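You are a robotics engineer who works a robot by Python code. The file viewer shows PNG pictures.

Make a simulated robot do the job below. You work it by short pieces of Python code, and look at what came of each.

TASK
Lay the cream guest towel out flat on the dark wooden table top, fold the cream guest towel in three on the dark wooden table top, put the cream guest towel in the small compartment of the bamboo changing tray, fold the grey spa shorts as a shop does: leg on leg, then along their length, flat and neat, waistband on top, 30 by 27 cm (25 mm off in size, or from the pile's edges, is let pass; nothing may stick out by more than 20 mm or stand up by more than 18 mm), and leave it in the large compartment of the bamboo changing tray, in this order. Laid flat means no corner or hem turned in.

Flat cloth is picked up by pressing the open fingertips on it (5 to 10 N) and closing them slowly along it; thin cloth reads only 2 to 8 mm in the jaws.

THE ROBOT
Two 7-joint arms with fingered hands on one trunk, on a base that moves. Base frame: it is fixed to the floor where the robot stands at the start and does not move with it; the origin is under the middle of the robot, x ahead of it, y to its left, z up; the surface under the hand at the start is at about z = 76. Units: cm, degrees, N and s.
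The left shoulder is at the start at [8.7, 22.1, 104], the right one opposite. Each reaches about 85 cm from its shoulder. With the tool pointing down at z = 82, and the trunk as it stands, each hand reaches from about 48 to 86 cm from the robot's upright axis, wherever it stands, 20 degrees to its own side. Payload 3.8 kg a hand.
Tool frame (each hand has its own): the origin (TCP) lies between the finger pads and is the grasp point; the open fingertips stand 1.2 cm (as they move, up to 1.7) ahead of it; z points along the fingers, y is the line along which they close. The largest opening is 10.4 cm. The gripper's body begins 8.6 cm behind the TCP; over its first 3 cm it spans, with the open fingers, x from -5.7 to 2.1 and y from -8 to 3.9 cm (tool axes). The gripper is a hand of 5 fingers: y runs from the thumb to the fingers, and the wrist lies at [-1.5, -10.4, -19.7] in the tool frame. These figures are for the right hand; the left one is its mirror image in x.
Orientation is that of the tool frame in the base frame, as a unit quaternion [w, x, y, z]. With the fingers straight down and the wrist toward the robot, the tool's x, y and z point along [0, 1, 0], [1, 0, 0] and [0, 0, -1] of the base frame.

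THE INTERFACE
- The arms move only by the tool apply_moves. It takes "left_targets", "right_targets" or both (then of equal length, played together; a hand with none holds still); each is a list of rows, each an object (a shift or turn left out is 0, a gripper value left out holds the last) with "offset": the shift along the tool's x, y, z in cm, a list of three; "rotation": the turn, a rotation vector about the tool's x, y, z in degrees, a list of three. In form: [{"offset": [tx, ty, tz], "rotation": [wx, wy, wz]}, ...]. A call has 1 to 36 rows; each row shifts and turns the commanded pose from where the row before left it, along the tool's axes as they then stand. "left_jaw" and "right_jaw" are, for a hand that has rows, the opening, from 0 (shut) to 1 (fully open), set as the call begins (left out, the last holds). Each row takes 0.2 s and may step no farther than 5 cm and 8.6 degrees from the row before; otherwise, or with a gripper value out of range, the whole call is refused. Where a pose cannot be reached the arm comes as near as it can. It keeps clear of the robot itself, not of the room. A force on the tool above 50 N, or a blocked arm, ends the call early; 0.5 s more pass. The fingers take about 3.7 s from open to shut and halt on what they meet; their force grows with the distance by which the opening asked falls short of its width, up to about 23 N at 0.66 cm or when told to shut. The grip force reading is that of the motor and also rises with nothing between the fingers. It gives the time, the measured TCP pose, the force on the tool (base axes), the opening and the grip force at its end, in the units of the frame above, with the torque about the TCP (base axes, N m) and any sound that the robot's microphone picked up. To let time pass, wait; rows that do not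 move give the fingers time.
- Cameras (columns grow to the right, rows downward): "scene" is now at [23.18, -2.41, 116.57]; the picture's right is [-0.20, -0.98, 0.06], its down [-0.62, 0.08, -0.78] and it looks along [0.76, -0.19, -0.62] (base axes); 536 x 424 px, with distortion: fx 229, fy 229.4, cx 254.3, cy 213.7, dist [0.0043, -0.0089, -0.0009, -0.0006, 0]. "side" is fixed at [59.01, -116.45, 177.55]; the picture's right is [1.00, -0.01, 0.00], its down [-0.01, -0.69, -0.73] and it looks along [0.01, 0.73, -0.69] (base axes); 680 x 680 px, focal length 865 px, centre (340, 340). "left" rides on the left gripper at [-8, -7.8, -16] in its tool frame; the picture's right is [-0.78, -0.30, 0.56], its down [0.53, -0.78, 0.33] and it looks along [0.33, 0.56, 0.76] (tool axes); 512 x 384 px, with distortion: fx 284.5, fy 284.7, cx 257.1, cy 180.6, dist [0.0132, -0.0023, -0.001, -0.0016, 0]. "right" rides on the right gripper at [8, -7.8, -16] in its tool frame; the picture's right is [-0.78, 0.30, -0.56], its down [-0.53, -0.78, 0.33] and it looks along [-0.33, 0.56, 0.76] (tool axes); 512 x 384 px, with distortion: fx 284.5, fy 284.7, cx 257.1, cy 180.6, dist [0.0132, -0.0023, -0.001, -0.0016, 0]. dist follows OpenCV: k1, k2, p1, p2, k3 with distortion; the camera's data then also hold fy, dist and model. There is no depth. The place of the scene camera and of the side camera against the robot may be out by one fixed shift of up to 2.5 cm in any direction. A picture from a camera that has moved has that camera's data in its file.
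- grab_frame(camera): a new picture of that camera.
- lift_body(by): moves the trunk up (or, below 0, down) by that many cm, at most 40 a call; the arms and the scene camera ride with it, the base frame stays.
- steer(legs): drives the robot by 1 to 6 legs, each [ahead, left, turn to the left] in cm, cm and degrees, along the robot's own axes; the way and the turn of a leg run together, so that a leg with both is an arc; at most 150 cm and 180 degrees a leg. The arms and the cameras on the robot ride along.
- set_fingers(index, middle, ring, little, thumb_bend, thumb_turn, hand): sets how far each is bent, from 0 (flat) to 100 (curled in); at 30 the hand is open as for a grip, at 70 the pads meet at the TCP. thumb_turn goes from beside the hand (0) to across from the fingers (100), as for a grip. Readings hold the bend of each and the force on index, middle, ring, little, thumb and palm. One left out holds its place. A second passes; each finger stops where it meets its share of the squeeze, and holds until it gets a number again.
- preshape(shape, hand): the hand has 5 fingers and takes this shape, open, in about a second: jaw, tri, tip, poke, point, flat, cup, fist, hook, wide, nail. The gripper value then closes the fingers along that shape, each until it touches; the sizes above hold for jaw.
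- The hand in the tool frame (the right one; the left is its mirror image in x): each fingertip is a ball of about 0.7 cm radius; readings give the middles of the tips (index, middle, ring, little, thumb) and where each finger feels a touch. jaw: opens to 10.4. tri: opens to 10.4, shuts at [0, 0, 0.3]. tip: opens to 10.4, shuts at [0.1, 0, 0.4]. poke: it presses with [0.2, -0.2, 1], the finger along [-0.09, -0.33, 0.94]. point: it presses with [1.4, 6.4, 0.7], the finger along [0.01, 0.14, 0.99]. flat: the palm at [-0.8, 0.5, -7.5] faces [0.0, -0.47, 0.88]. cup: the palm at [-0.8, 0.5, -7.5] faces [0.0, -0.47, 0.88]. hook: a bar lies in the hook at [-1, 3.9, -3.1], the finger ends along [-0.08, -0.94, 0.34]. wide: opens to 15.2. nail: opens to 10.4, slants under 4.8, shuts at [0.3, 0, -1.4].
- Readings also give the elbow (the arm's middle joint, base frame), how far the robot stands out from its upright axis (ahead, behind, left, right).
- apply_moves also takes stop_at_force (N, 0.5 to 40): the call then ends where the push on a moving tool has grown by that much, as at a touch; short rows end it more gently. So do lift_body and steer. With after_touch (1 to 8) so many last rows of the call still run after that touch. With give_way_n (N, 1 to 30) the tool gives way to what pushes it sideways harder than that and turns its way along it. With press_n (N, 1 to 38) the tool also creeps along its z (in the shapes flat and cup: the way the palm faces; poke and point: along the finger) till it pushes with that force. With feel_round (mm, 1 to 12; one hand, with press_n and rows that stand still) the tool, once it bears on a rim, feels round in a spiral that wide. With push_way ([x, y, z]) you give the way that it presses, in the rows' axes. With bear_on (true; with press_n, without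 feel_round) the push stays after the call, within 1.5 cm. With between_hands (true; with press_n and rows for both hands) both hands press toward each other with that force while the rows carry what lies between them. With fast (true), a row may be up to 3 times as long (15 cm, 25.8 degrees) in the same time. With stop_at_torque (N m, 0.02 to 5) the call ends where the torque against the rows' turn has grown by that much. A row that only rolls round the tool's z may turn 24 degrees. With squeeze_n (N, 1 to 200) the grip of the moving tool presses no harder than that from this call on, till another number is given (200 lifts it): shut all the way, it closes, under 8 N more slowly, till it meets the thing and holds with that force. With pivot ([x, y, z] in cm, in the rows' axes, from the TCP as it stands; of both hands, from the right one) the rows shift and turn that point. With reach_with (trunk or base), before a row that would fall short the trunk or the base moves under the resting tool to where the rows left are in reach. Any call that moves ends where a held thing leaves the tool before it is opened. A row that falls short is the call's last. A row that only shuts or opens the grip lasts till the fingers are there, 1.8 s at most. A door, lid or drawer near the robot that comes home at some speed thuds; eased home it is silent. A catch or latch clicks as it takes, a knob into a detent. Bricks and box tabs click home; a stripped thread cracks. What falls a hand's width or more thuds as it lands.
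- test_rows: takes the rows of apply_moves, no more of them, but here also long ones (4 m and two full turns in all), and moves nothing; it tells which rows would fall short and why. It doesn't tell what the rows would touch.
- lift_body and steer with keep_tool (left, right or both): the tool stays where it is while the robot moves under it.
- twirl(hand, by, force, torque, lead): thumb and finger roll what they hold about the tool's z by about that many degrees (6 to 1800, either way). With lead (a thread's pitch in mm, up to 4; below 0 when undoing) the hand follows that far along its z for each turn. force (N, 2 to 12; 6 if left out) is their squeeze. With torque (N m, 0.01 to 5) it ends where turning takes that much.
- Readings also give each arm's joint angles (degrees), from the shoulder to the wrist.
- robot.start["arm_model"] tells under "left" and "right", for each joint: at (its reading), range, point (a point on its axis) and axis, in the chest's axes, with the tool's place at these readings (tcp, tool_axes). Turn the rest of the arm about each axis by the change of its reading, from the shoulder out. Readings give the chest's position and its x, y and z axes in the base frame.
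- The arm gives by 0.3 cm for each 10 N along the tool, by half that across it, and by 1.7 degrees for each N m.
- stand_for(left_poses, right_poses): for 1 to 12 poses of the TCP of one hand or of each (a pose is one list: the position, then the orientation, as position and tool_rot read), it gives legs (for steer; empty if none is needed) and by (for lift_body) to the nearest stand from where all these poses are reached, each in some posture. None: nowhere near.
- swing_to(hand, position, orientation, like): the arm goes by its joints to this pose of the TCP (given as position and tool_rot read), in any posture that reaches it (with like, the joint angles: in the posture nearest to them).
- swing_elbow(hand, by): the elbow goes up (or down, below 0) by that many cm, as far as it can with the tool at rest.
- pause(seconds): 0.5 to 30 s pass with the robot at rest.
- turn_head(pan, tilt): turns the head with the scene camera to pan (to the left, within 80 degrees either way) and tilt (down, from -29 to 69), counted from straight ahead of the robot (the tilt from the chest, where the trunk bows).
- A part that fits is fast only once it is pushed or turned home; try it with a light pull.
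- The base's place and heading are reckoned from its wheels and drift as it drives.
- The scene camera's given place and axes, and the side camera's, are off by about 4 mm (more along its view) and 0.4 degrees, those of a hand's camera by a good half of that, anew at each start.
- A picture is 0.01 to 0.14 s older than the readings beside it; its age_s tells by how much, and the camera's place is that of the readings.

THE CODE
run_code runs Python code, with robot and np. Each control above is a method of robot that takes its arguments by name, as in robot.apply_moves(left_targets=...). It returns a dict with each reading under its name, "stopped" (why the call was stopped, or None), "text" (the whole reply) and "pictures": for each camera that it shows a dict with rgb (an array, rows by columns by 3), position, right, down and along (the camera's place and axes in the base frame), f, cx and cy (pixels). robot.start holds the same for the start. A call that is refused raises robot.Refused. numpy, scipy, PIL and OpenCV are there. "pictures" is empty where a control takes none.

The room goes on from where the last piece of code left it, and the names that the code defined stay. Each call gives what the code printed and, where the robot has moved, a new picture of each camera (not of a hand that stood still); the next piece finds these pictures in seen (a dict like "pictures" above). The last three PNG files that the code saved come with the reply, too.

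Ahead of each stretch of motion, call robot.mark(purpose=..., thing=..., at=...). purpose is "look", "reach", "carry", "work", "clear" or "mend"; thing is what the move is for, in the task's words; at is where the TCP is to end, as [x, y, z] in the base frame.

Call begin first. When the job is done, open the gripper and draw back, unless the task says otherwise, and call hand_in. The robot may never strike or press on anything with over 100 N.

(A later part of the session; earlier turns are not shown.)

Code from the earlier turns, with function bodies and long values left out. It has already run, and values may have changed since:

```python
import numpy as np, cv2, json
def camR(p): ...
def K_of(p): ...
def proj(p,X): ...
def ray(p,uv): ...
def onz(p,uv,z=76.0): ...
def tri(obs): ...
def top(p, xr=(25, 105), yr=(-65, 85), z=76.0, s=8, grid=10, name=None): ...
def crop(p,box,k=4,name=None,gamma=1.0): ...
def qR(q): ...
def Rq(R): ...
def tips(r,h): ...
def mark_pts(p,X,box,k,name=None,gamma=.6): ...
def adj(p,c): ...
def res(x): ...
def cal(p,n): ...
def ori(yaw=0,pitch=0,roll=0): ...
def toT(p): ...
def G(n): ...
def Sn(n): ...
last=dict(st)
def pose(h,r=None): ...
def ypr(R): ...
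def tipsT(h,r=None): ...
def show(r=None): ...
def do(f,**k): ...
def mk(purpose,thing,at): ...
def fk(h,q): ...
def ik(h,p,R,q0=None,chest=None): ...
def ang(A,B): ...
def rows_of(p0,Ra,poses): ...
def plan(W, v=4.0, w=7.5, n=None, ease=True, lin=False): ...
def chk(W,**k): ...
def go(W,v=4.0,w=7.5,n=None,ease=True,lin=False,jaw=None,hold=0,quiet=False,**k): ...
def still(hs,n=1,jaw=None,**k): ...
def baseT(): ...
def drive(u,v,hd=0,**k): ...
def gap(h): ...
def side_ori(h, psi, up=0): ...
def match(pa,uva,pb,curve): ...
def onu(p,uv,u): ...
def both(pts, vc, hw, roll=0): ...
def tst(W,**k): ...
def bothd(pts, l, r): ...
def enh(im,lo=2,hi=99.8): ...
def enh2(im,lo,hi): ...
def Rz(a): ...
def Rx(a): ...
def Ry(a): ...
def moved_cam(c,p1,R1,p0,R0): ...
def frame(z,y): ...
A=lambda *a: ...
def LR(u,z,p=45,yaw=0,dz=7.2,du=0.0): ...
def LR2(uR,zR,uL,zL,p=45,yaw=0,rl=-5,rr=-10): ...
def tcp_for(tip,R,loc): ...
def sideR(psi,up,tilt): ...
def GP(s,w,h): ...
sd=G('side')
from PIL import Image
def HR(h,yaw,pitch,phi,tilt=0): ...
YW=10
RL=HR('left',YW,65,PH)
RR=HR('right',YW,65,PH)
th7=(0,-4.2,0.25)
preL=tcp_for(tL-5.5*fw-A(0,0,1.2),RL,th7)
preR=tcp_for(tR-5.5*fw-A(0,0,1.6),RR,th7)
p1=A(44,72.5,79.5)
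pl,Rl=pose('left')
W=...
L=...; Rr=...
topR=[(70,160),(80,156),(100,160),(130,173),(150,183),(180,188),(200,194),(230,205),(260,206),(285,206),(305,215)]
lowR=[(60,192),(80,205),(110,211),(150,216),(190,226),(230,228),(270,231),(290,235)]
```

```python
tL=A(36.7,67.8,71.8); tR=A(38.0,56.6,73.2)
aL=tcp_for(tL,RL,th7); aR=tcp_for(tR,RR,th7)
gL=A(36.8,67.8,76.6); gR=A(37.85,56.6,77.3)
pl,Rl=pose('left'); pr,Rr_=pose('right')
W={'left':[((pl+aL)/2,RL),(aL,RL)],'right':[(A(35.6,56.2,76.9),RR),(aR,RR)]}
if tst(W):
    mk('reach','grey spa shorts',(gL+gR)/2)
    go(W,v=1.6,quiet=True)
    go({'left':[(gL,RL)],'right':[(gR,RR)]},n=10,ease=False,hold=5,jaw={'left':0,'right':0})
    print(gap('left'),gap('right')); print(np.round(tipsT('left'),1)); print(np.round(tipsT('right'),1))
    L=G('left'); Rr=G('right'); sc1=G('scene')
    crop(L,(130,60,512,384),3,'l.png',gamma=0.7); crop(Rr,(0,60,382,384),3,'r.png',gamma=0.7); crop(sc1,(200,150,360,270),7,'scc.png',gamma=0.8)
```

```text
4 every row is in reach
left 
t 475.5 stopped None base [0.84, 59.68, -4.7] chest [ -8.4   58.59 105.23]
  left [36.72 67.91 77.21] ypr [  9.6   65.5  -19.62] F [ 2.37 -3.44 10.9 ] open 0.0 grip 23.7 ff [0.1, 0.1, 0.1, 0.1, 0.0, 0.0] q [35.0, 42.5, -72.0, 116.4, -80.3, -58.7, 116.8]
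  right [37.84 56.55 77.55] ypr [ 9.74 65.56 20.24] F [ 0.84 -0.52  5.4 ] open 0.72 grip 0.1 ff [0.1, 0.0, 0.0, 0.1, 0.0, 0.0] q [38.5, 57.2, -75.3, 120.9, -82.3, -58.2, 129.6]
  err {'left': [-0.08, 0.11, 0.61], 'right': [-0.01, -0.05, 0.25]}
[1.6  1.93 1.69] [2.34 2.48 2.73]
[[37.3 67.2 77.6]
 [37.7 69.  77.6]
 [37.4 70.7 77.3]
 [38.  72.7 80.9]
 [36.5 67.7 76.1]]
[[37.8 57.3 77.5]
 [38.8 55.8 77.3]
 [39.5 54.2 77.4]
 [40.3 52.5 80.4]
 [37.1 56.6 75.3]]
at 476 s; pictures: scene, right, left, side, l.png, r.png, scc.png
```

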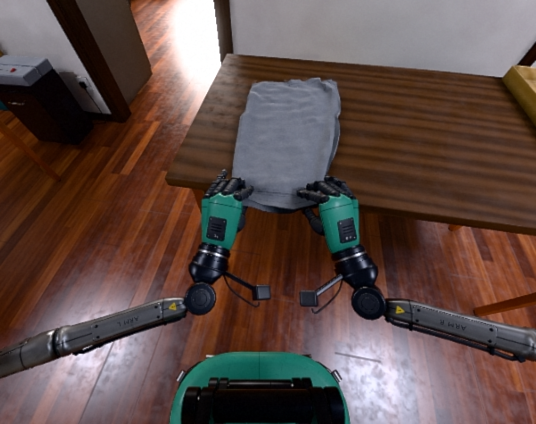

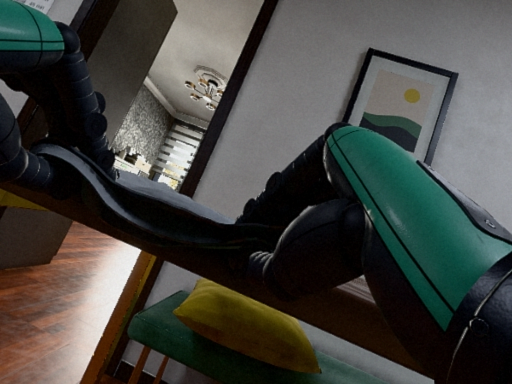

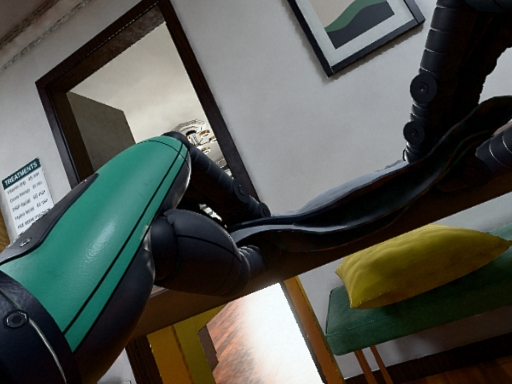

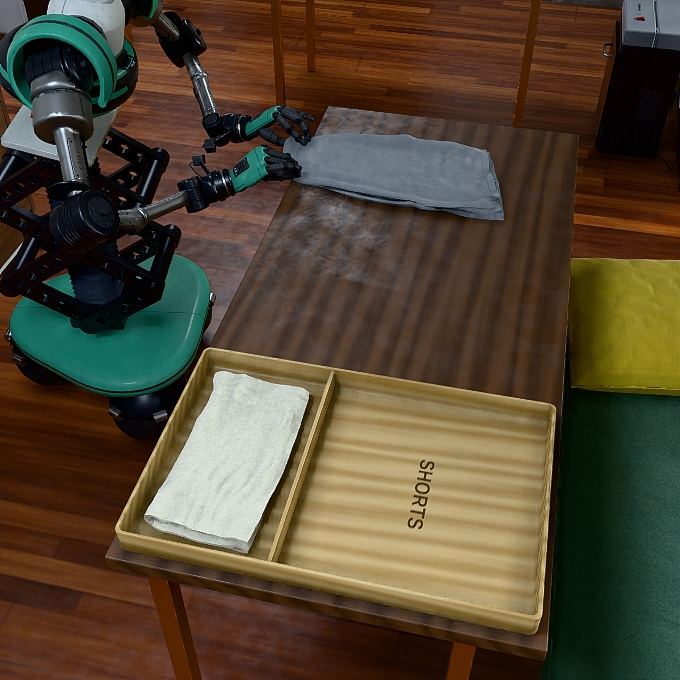

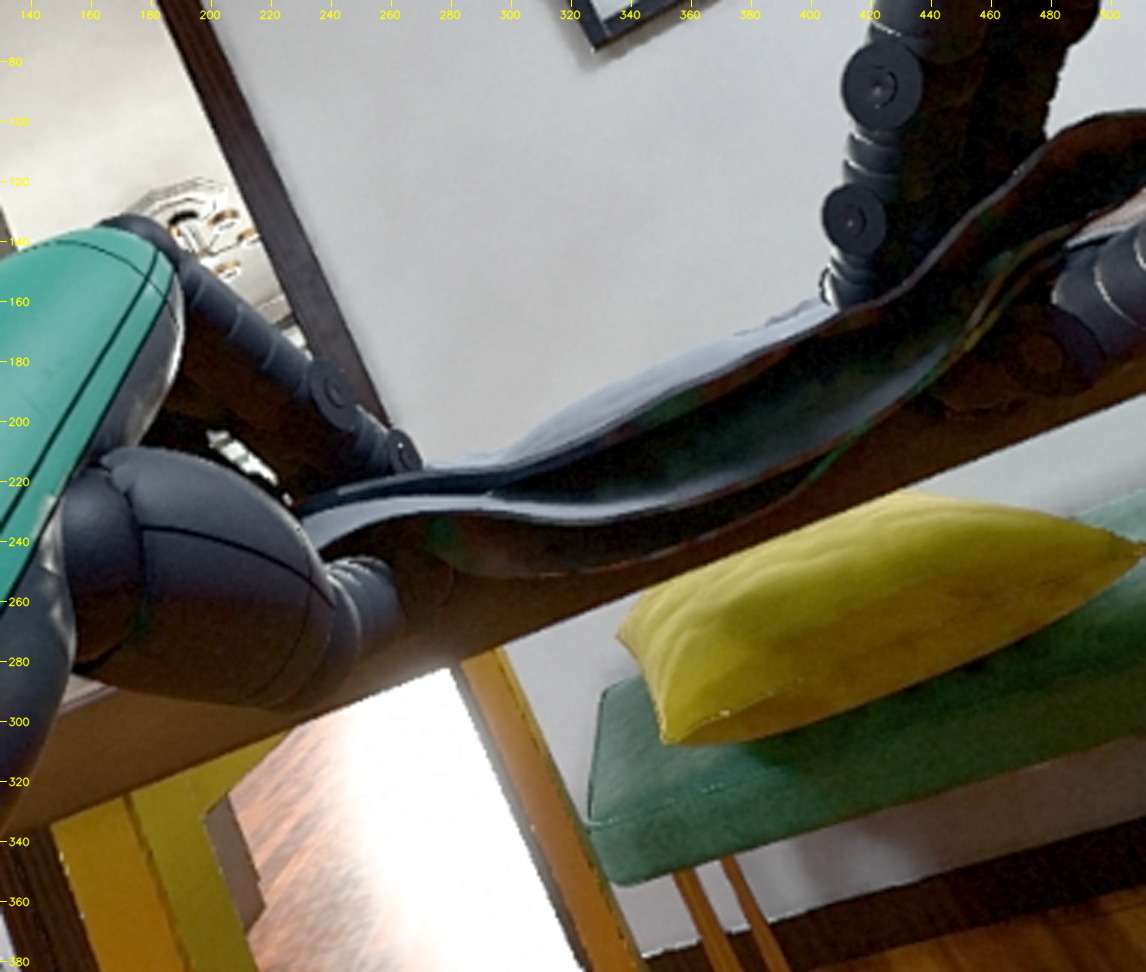

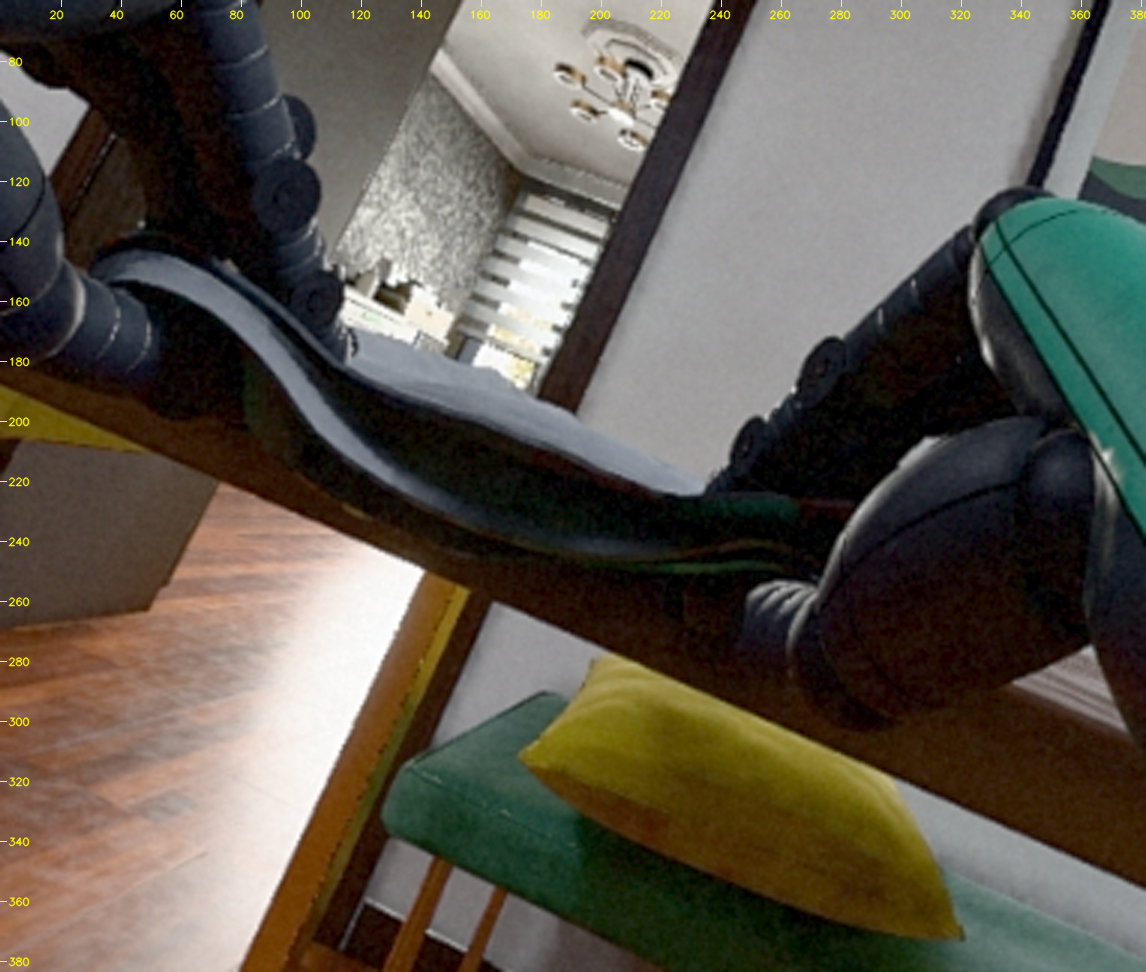

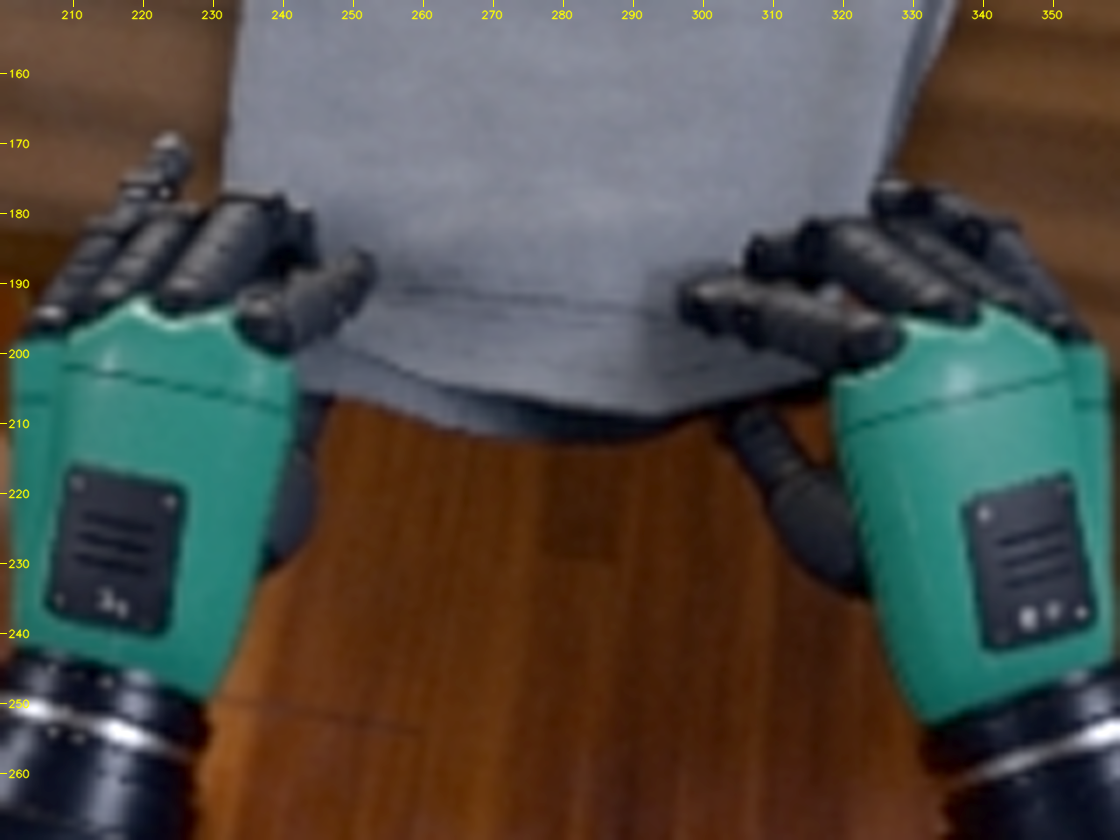

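```python
pl,Rl=pose('left'); pr,Rr_=pose('right')
def rel(h,d,n): 
    p,R=pose(h); return [{'offset':(R.T@np.array(d)/n).tolist()}]*n
mk('reach','grey spa shorts',(pl+pr)/2+A(0,0,0.8))
r=do(robot.apply_moves,left_targets=rel('left',(0,0,1.0),3)+[{'offset':[0,0,0]}]*3,right_targets=rel('right',(0,0,0.8),3)+[{'offset':[0,0,0]}]*3,right_jaw=0.0)
show(); print(gap('left'),gap('right')); print(np.round(tipsT('left'),1)); print(np.round(tipsT('right'),1))
L=G('left'); Rr=G('right'); sc1=G('scene')
crop(L,(130,60,512,384),3,'l.png',gamma=0.55); crop(Rr,(0,60,382,384),3,'r.png',gamma=0.55); crop(sc1,(200,150,360,270),7,'scc.png',gamma=0.8)
```

```text
t 477.2 stopped None base [0.84, 59.68, -4.7] chest [ -8.31  58.57 105.2 ]
  left [36.75 67.83 77.69] ypr [  9.24  64.89 -19.33] F [ 2.07 -3.92  1.2 ] open 0.0 grip 22.8 ff [0.0, 0.0, 0.0, 0.0, 0.0, 0.1] q [35.0, 42.8, -71.5, 117.8, -78.6, -58.2, 115.2]
  right [37.59 56.6  78.04] ypr [ 9.82 64.97 20.29] F [-5.06 -1.21 -0.3 ] open 0.0 grip 22.9 ff [0.1, 0.1, 0.1, 0.0, 5.7, 0.0] q [38.4, 57.9, -74.9, 122.6, -80.9, -57.8, 128.3]
[1.6  1.71 1.36] [1.58 1.46 0.97]
[[37.3 67.1 78. ]
 [37.5 68.8 77.9]
 [37.2 70.6 77.6]
 [37.9 72.5 81.4]
 [36.6 67.6 76.6]]
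[[37.8 57.6 78.3]
 [38.5 56.3 78. ]
 [38.8 54.2 77.5]
 [38.7 52.3 78. ]
 [37.5 56.9 76.8]]
at 477 s; pictures: scene, right, left, side, l.png, r.png, scc.png
```

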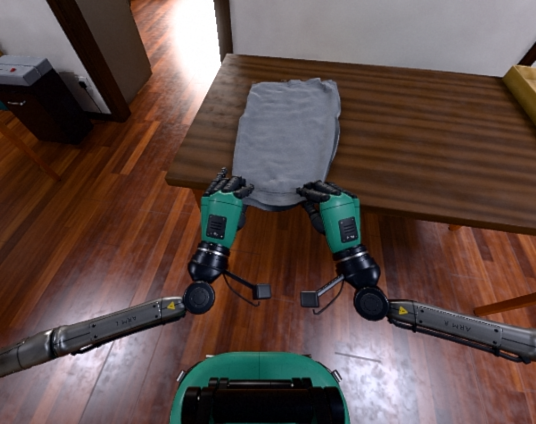

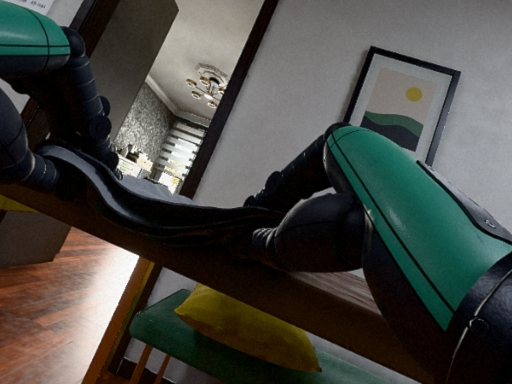

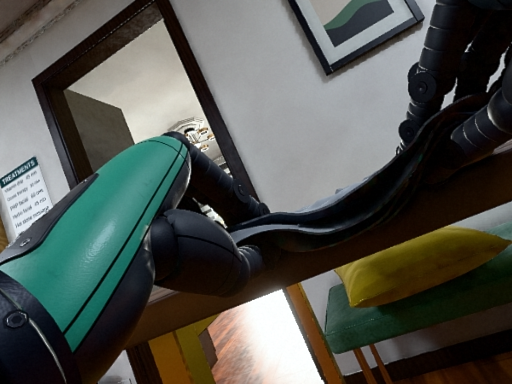

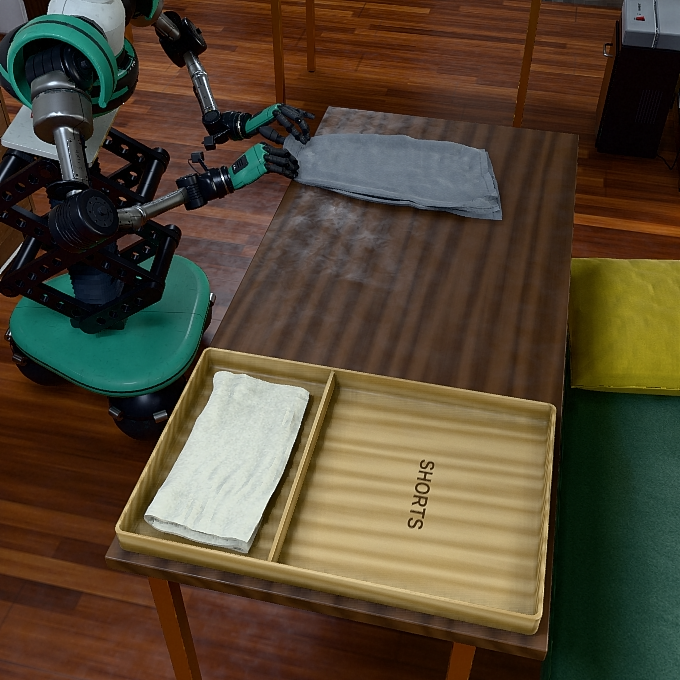

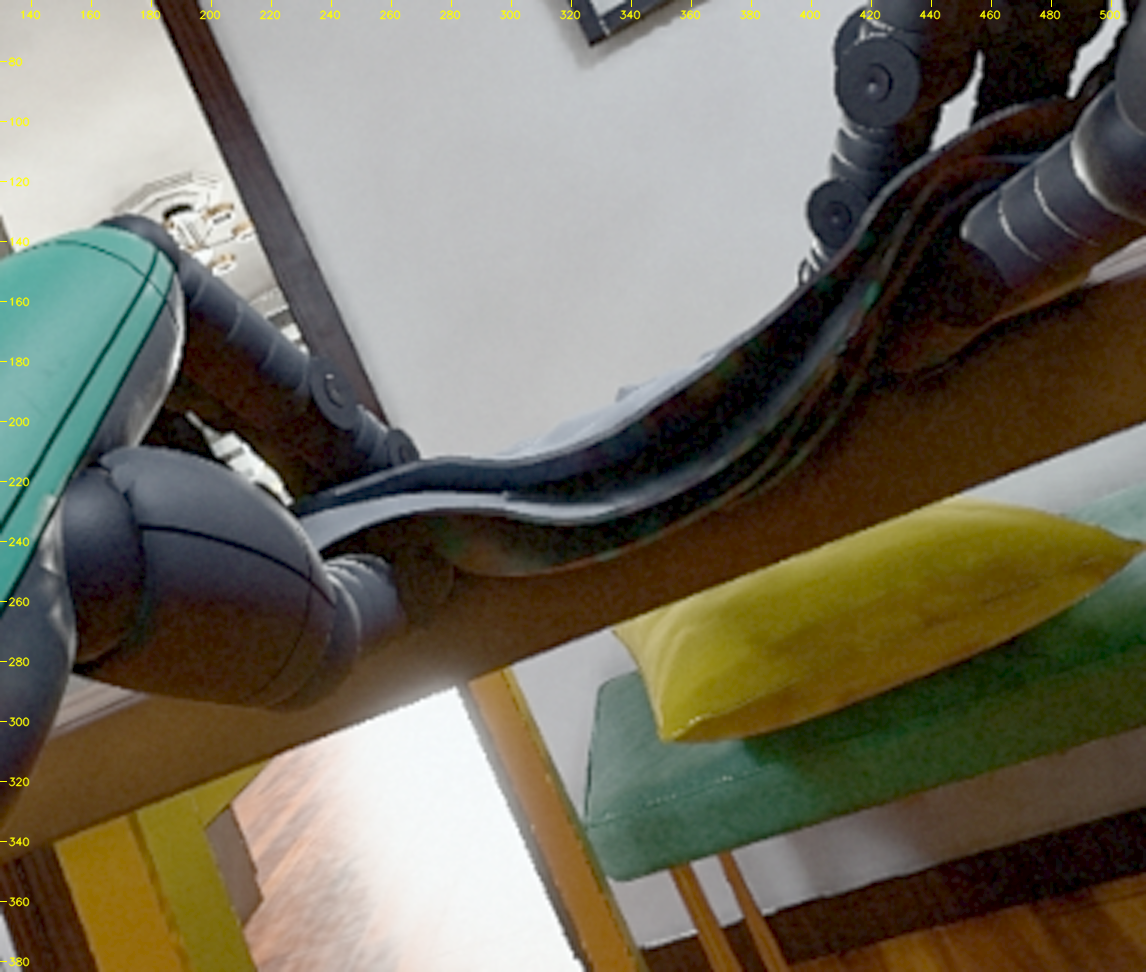

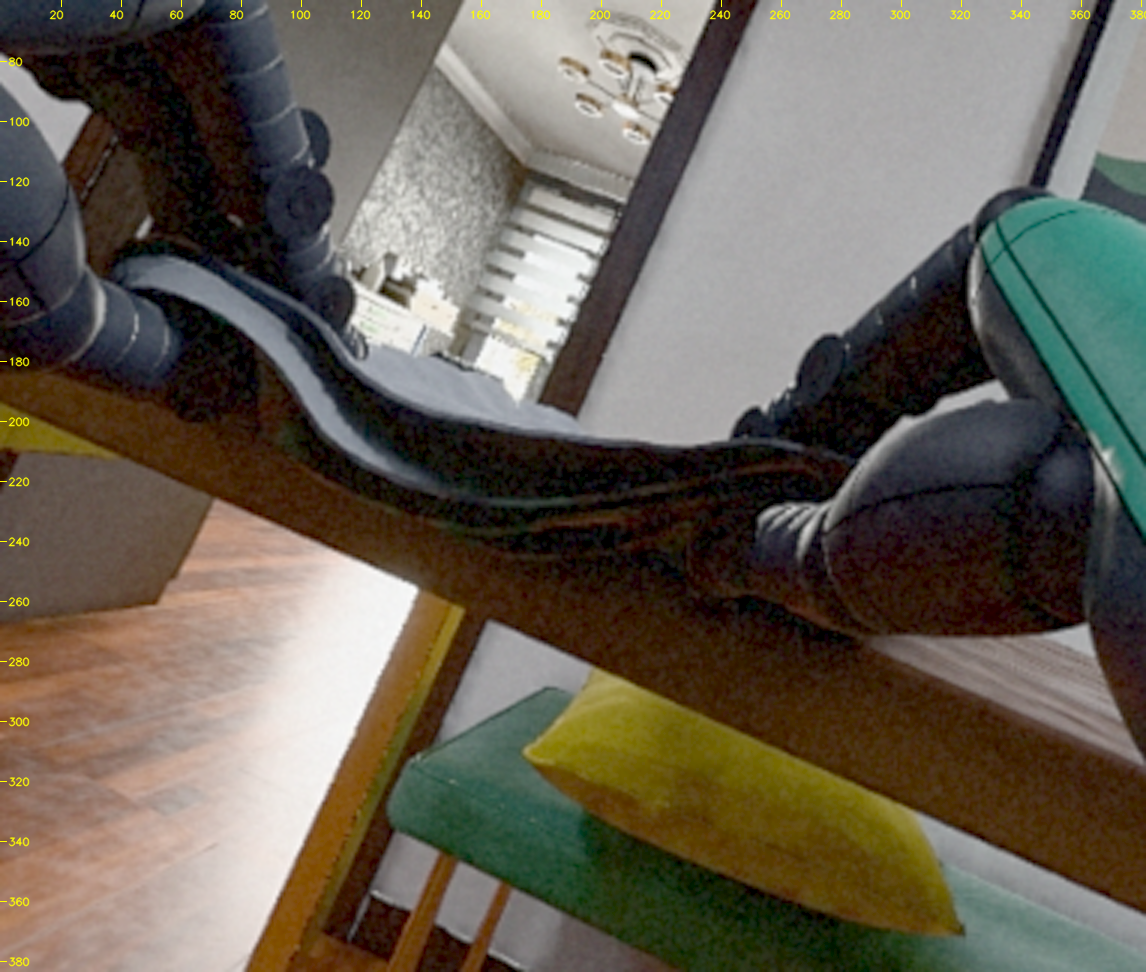

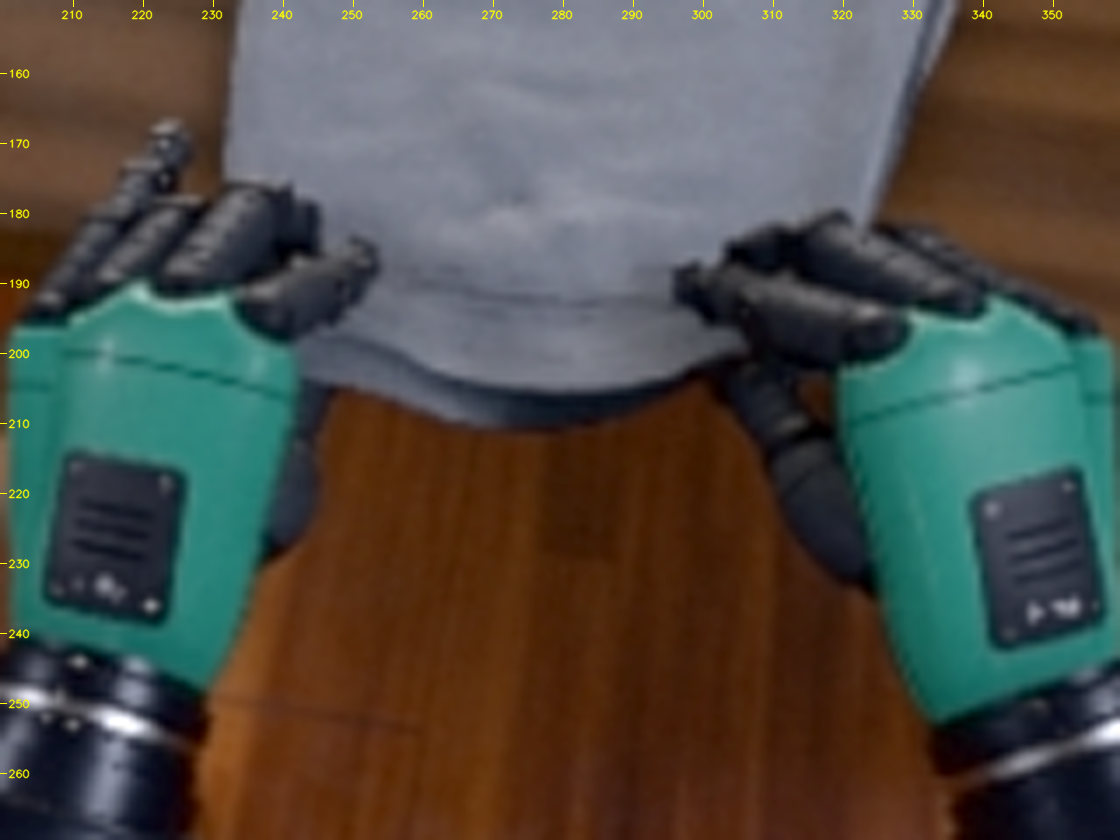

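```python
HS=5.6
def band(C,yaw,pitch,tilt,cd=90,phi=20,hs=None):
    # C: middle between the grips; cd: how steeply the cloth leaves the grips (0 level forward, 90 down)
    hs=hs or HS
    T=Rz(yaw)@Rx(tilt); lat=T@A(0,1,0); dn=T@A(np.cos(np.radians(cd)),0,-np.sin(np.radians(cd)))
    C=np.array(C,float)
    return {'left':(C+hs*lat+0.6*dn,HR('left',yaw,pitch,phi,tilt)),'right':(C-hs*lat-0.6*dn,HR('right',yaw,pitch,phi,tilt))}
def path(*bs): return {h:[b[h] for b in bs] for h in('left','right')}
W=path(band((36.9,62.2,81),10,64,0,20),band((40,62.5,89),10,56,2,45),band((48,62.5,102),10,48,6,70))
if tst(W,v=3):
    mk('carry','grey spa shorts',(48,62.5,102))
    go(W,v=3)
    print(gap('left'),gap('right'))
```

```text
12 every row is in reach
left 
t 480.1 stopped None base [0.84, 59.68, -4.7] chest [ -8.27  58.59 105.22]
  left [ 47.31  68.16 101.94] ypr [  3.61  47.51 -11.31] F [ 1.57 -3.12 -0.3 ] open 0.0 grip 23.2 ff [0.0, 0.0, 0.0, 0.0, 0.0, 0.0] q [73.1, 33.0, -52.1, 123.2, 3.4, -69.6, 64.1]
  right [ 48.97  56.84 102.18] ypr [ 3.48 48.   28.77] F [-0.17 -0.14 -0.4 ] open 0.0 grip 10.2 ff [0.1, 0.0, 0.0, 0.0, 0.1, 0.1] q [77.6, 60.7, -57.4, 128.4, 9.1, -47.6, 88.3]
  err {'left': [0.08, 0.08, -0.08], 'right': [0.2, -0.08, 0.2]}
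[1.6  1.71 1.15] [1.62 1.51 1.2 ]
at 480 s; pictures: scene, right, left, side
```

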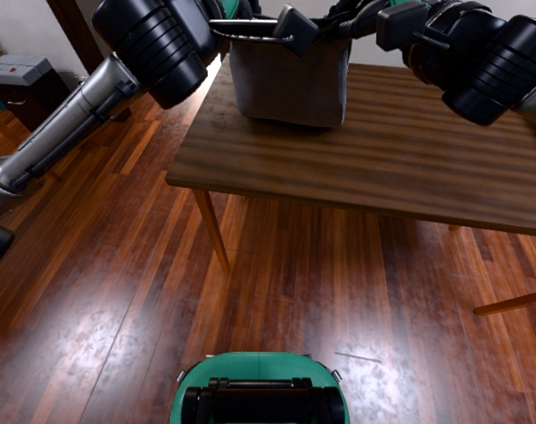

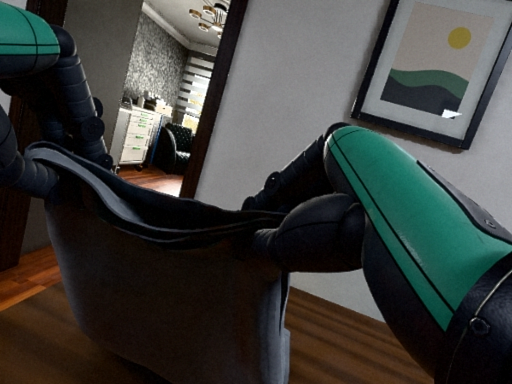

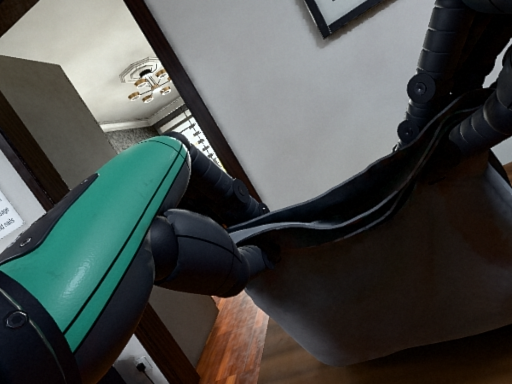

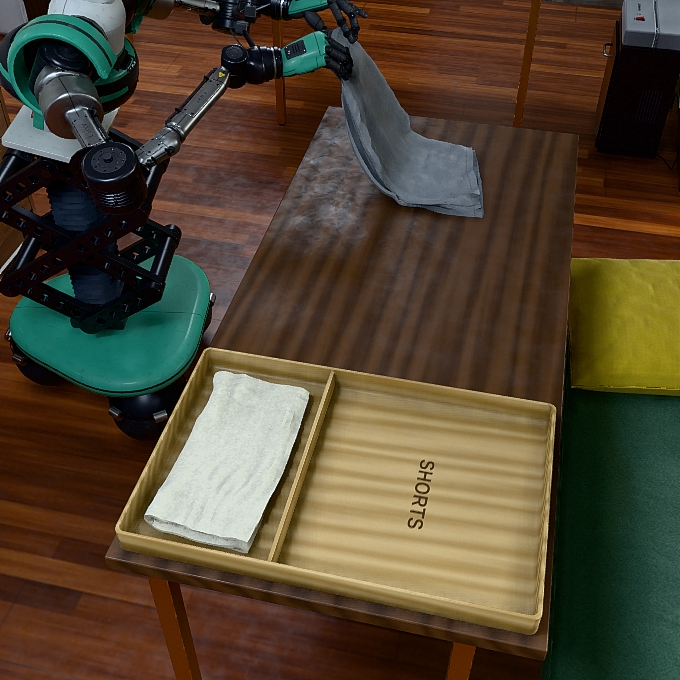

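```python
mk('carry','grey spa shorts',(48,62.5,120))
do(robot.lift_body,by=15); show(); print(last['text'][:300]); print(gap('left'),gap('right'))
W=path(band((49,62.5,130.5),10,45,10,85))
tst(W,v=3)
```

```text
t 482.7 stopped None base [0.84, 59.68, -4.7] chest [-13.59  57.76 121.08]
  left [ 47.31  68.17 116.73] ypr [  3.89  47.6  -11.35] F [ 1.65 -3.   -0.6 ] open 0.0 grip 23.0 ff [0.0, 0.0, 0.0, 0.0, 0.1, 0.0] q [45.1, 12.9, -32.7, 112.1, -3.0, -60.5, 39.1]
  right [ 49.04  56.78 116.85] ypr [ 3.45 47.81 28.74] F [-0.2  -0.46 -0.8 ] open 0.0 grip 10.4 ff [0.0, 0.1, 0.0, 0.1, 0.0, 0.0] q [43.3, 37.6, -30.0, 116.6, 13.6, -45.2, 56.2]
t: 482.7
left_position: [61.92, 55.24, 116.73]
left_tool_rot: [0.365, 0.721, 0.557, 0.19]
left_ft_force: [0.9, -3.3, -0.6]
left_wrist_torque: [0.13, 0.04, 0.41]
left_opening: 0.0
left_grip_force: 23.0
left_shape: jaw
left_bend: [67.0, 70.0, 72.0, 45.0, 69.0, 100.0]
left_finger forces: [0.0, 0.0, 0.0
[1.6  1.71 1.15] [1.62 1.51 1.2 ]
7 every row is in reach
left
at 483 s; pictures: scene, right, left, side
```

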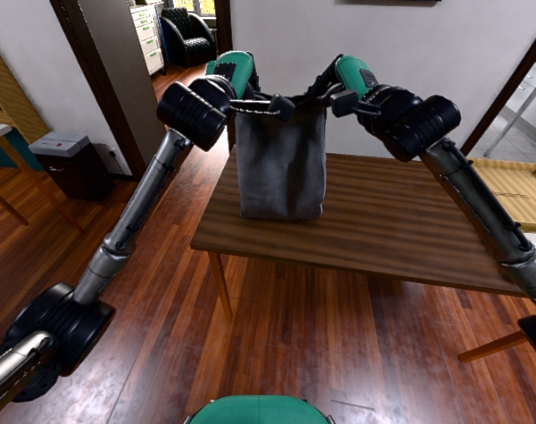

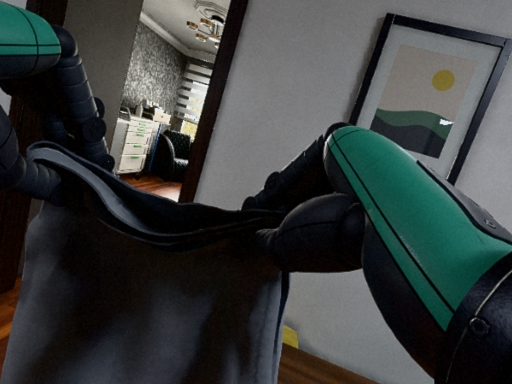

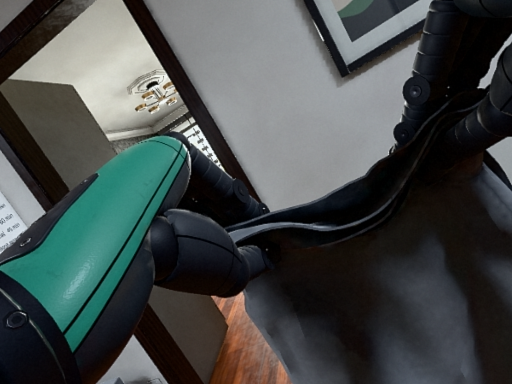

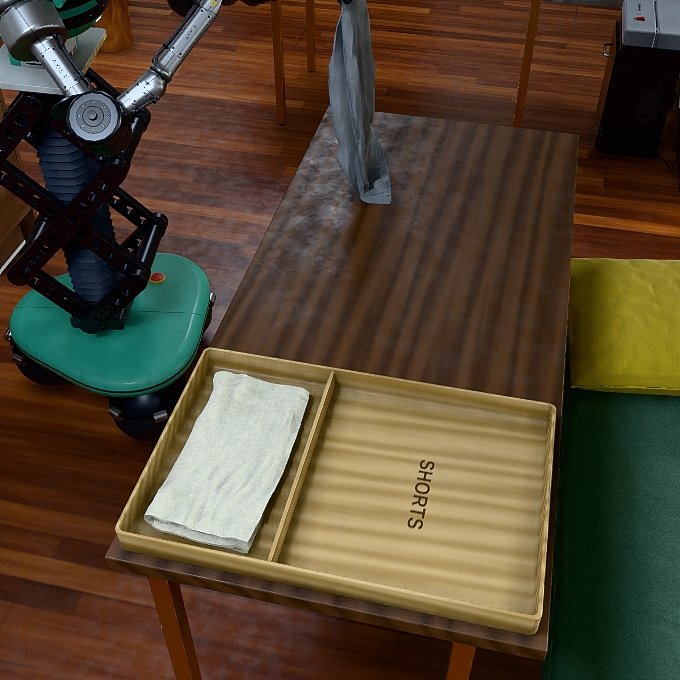

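```python
W=path(band((51,62.5,123),10,46,8,80),band((52,62.5,129.5),10,45,10,85))
if tst(W,v=2):
    mk('carry','grey spa shorts',(52,62.5,129.5))
    go(W,v=2,jaw={'right':0},hold=3); print(gap('left'),gap('right'))
    sd1=G('side'); sc1=G('scene')
    crop(sc1,(200,20,380,240),5,'scc.png',gamma=0.6); crop(sd1,(300,0,440,220),5,'sdc.png',gamma=0.7)
```

```text
9 every row is in reach
left 
t 486.6 stopped None base [0.84, 59.68, -4.7] chest [-13.66  57.77 121.2 ]
  left [ 51.    68.08 130.1 ] ypr [-0.08 44.08 -5.94] F [ 1.26 -3.09 -0.8 ] open 0.0 grip 22.7 ff [0.1, 0.0, 0.0, 0.0, 0.0, 0.0] q [76.0, 13.1, -38.1, 94.2, 15.1, -70.6, 38.2]
  right [ 52.88  56.98 129.33] ypr [-0.05 44.44 34.29] F [-0.27 -0.58 -0.3 ] open 0.0 grip 10.1 ff [0.1, 0.0, 0.0, 0.0, 0.0, 0.1] q [66.0, 31.9, -30.4, 102.3, 30.4, -54.4, 49.7]
  err {'left': [-0.08, 0.03, 0.22], 'right': [-0.04, 0.02, 0.21]}
[1.6  1.71 1.15] [1.56 1.31 1.02]
at 487 s; pictures: scene, right, left, side, scc.png, sdc.png
```

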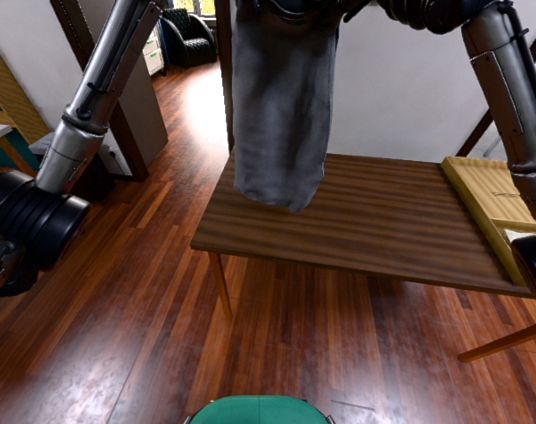

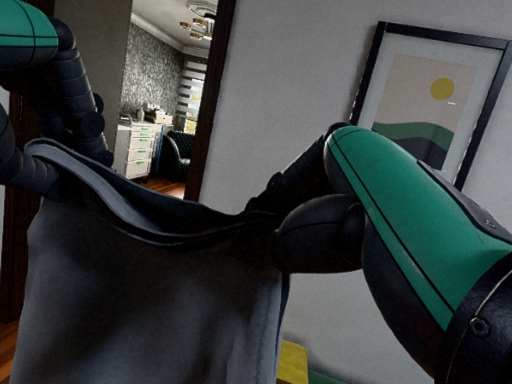

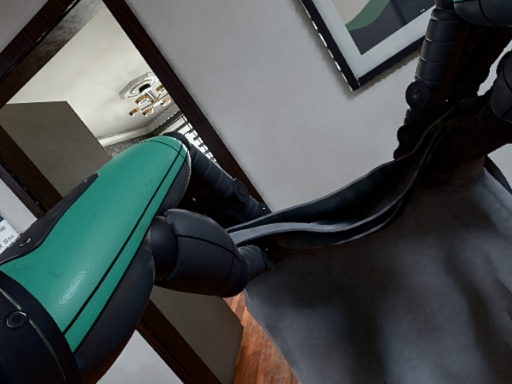

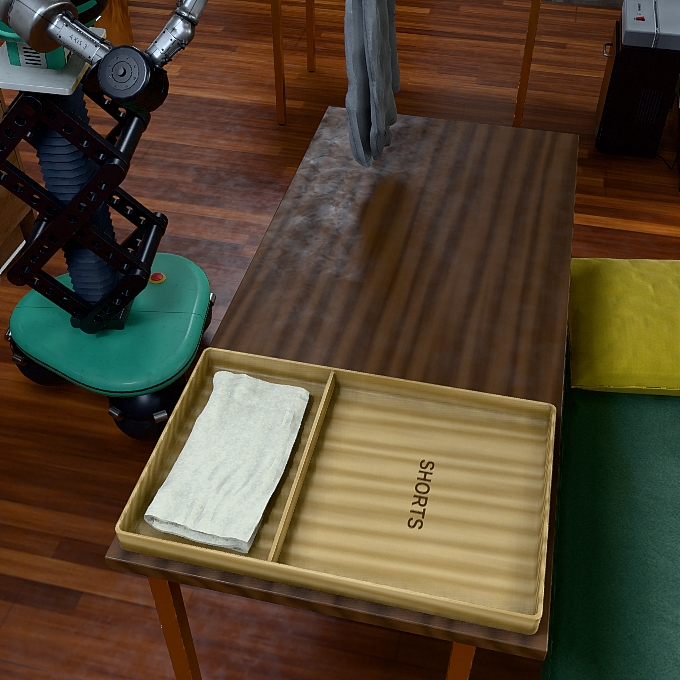

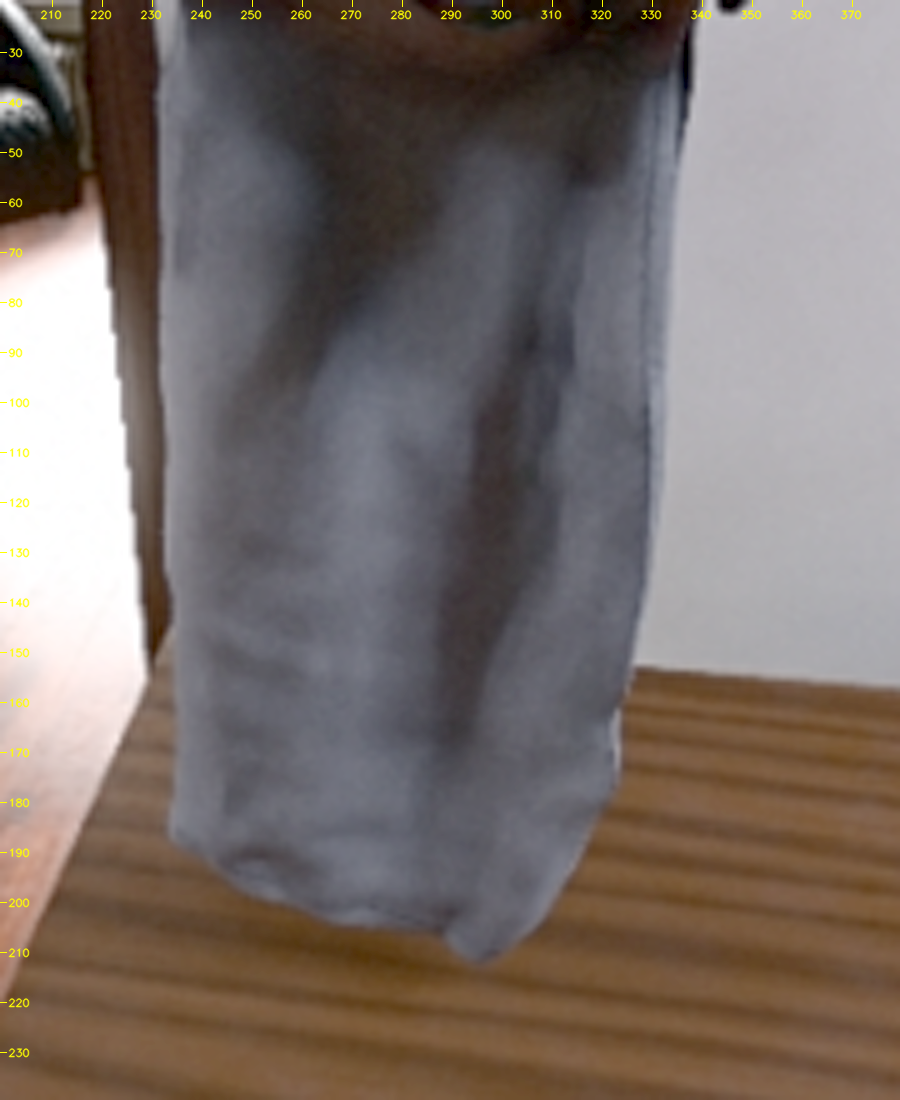

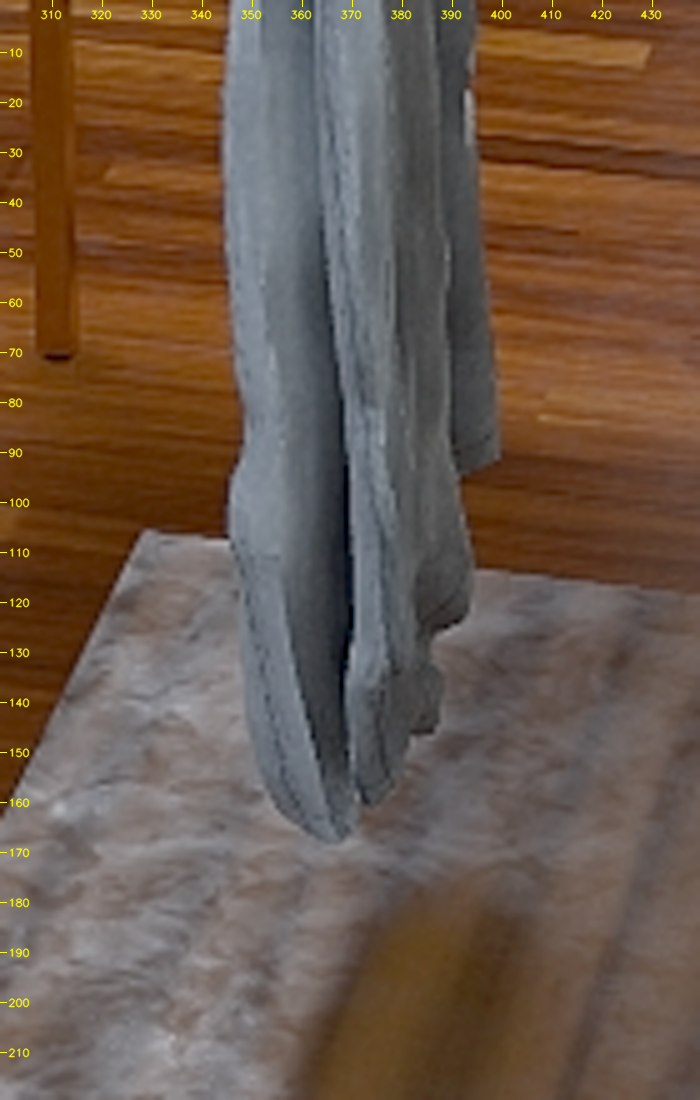

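```python
def planeview(p,C,yaw,lr=(-20,20),zr=(74,134),s=14,name=None,gamma=0.6):
    lat=Rz(yaw)@A(0,1,0); H=int((zr[1]-zr[0])*s); Wd=int((lr[1]-lr[0])*s)
    ls=lr[1]-(np.arange(Wd)+.5)/s; zs=zr[1]-(np.arange(H)+.5)/s
    LL,ZZ=np.meshgrid(ls,zs); X=np.c_[C[0]+LL.ravel()*lat[0],C[1]+LL.ravel()*lat[1],ZZ.ravel()]
    uv=proj(p,X).astype(np.float32)
    im=cv2.remap(np.ascontiguousarray(p['rgb']),uv[:,0].reshape(H,Wd),uv[:,1].reshape(H,Wd),cv2.INTER_CUBIC)
    im=(255*(im/255.)**gamma).astype(np.uint8); ov=im.copy()
    for z in np.arange(np.ceil(zr[0]/5)*5,zr[1],5):
        r=int((zr[1]-z)*s); cv2.line(ov,(0,r),(Wd,r),(0,255,255),1); cv2.putText(im,str(int(z)),(2,r-2),0,.42,(255,255,0),1,cv2.LINE_AA)
    for l in np.arange(np.ceil(lr[0]/5)*5,lr[1],5):
        c=int((lr[1]-l)*s); cv2.line(ov,(c,0),(c,H),(0,255,255),1); cv2.putText(im,str(int(l)),(c+2,H-4),0,.42,(255,255,0),1,cv2.LINE_AA)
    im=cv2.addWeighted(im,.75,ov,.25,0)
    if name: Image.fromarray(im).save(name)
    return im
planeview(sc1,(53,62.5),10,name='pv.png')
print(sc1['position'],sd1['position'])
print(tri([(sc1,(296,212)),(sd1,(367,168))]))
print(tri([(sc1,(323,177)),(sd1,(347,108))]))
print(tri([(sc1,(234,187)),(sd1,(392,93))]))
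L=G('left'); Rr=G('right')
crop(L,(130,60,512,384),3,'l.png',gamma=0.5); crop(Rr,(0,60,382,384),3,'r.png',gamma=0.5)
print(last['right_bend'],last['left_bend'])
```

```text
[  0.45  61.28 133.81] [ 84.89 -97.49 179.25]
(array([54.8 , 55.82, 79.9 ]), [array([-1.2, -2.8]), array([-3.5,  3.2])])
(array([51.91, 50.6 , 96.47]), [array([-0.7, -1.7]), array([-1.7,  1.9])])
(array([56.19, 76.48, 86.66]), [array([-1. , -2.4]), array([-2.3,  3.1])])
[67.0, 71.0, 72.0, 72.0, 70.0, 100.0] [67.0, 70.0, 72.0, 45.0, 69.0, 100.0]
at 491 s; pictures: pv.png, l.png, r.png
```

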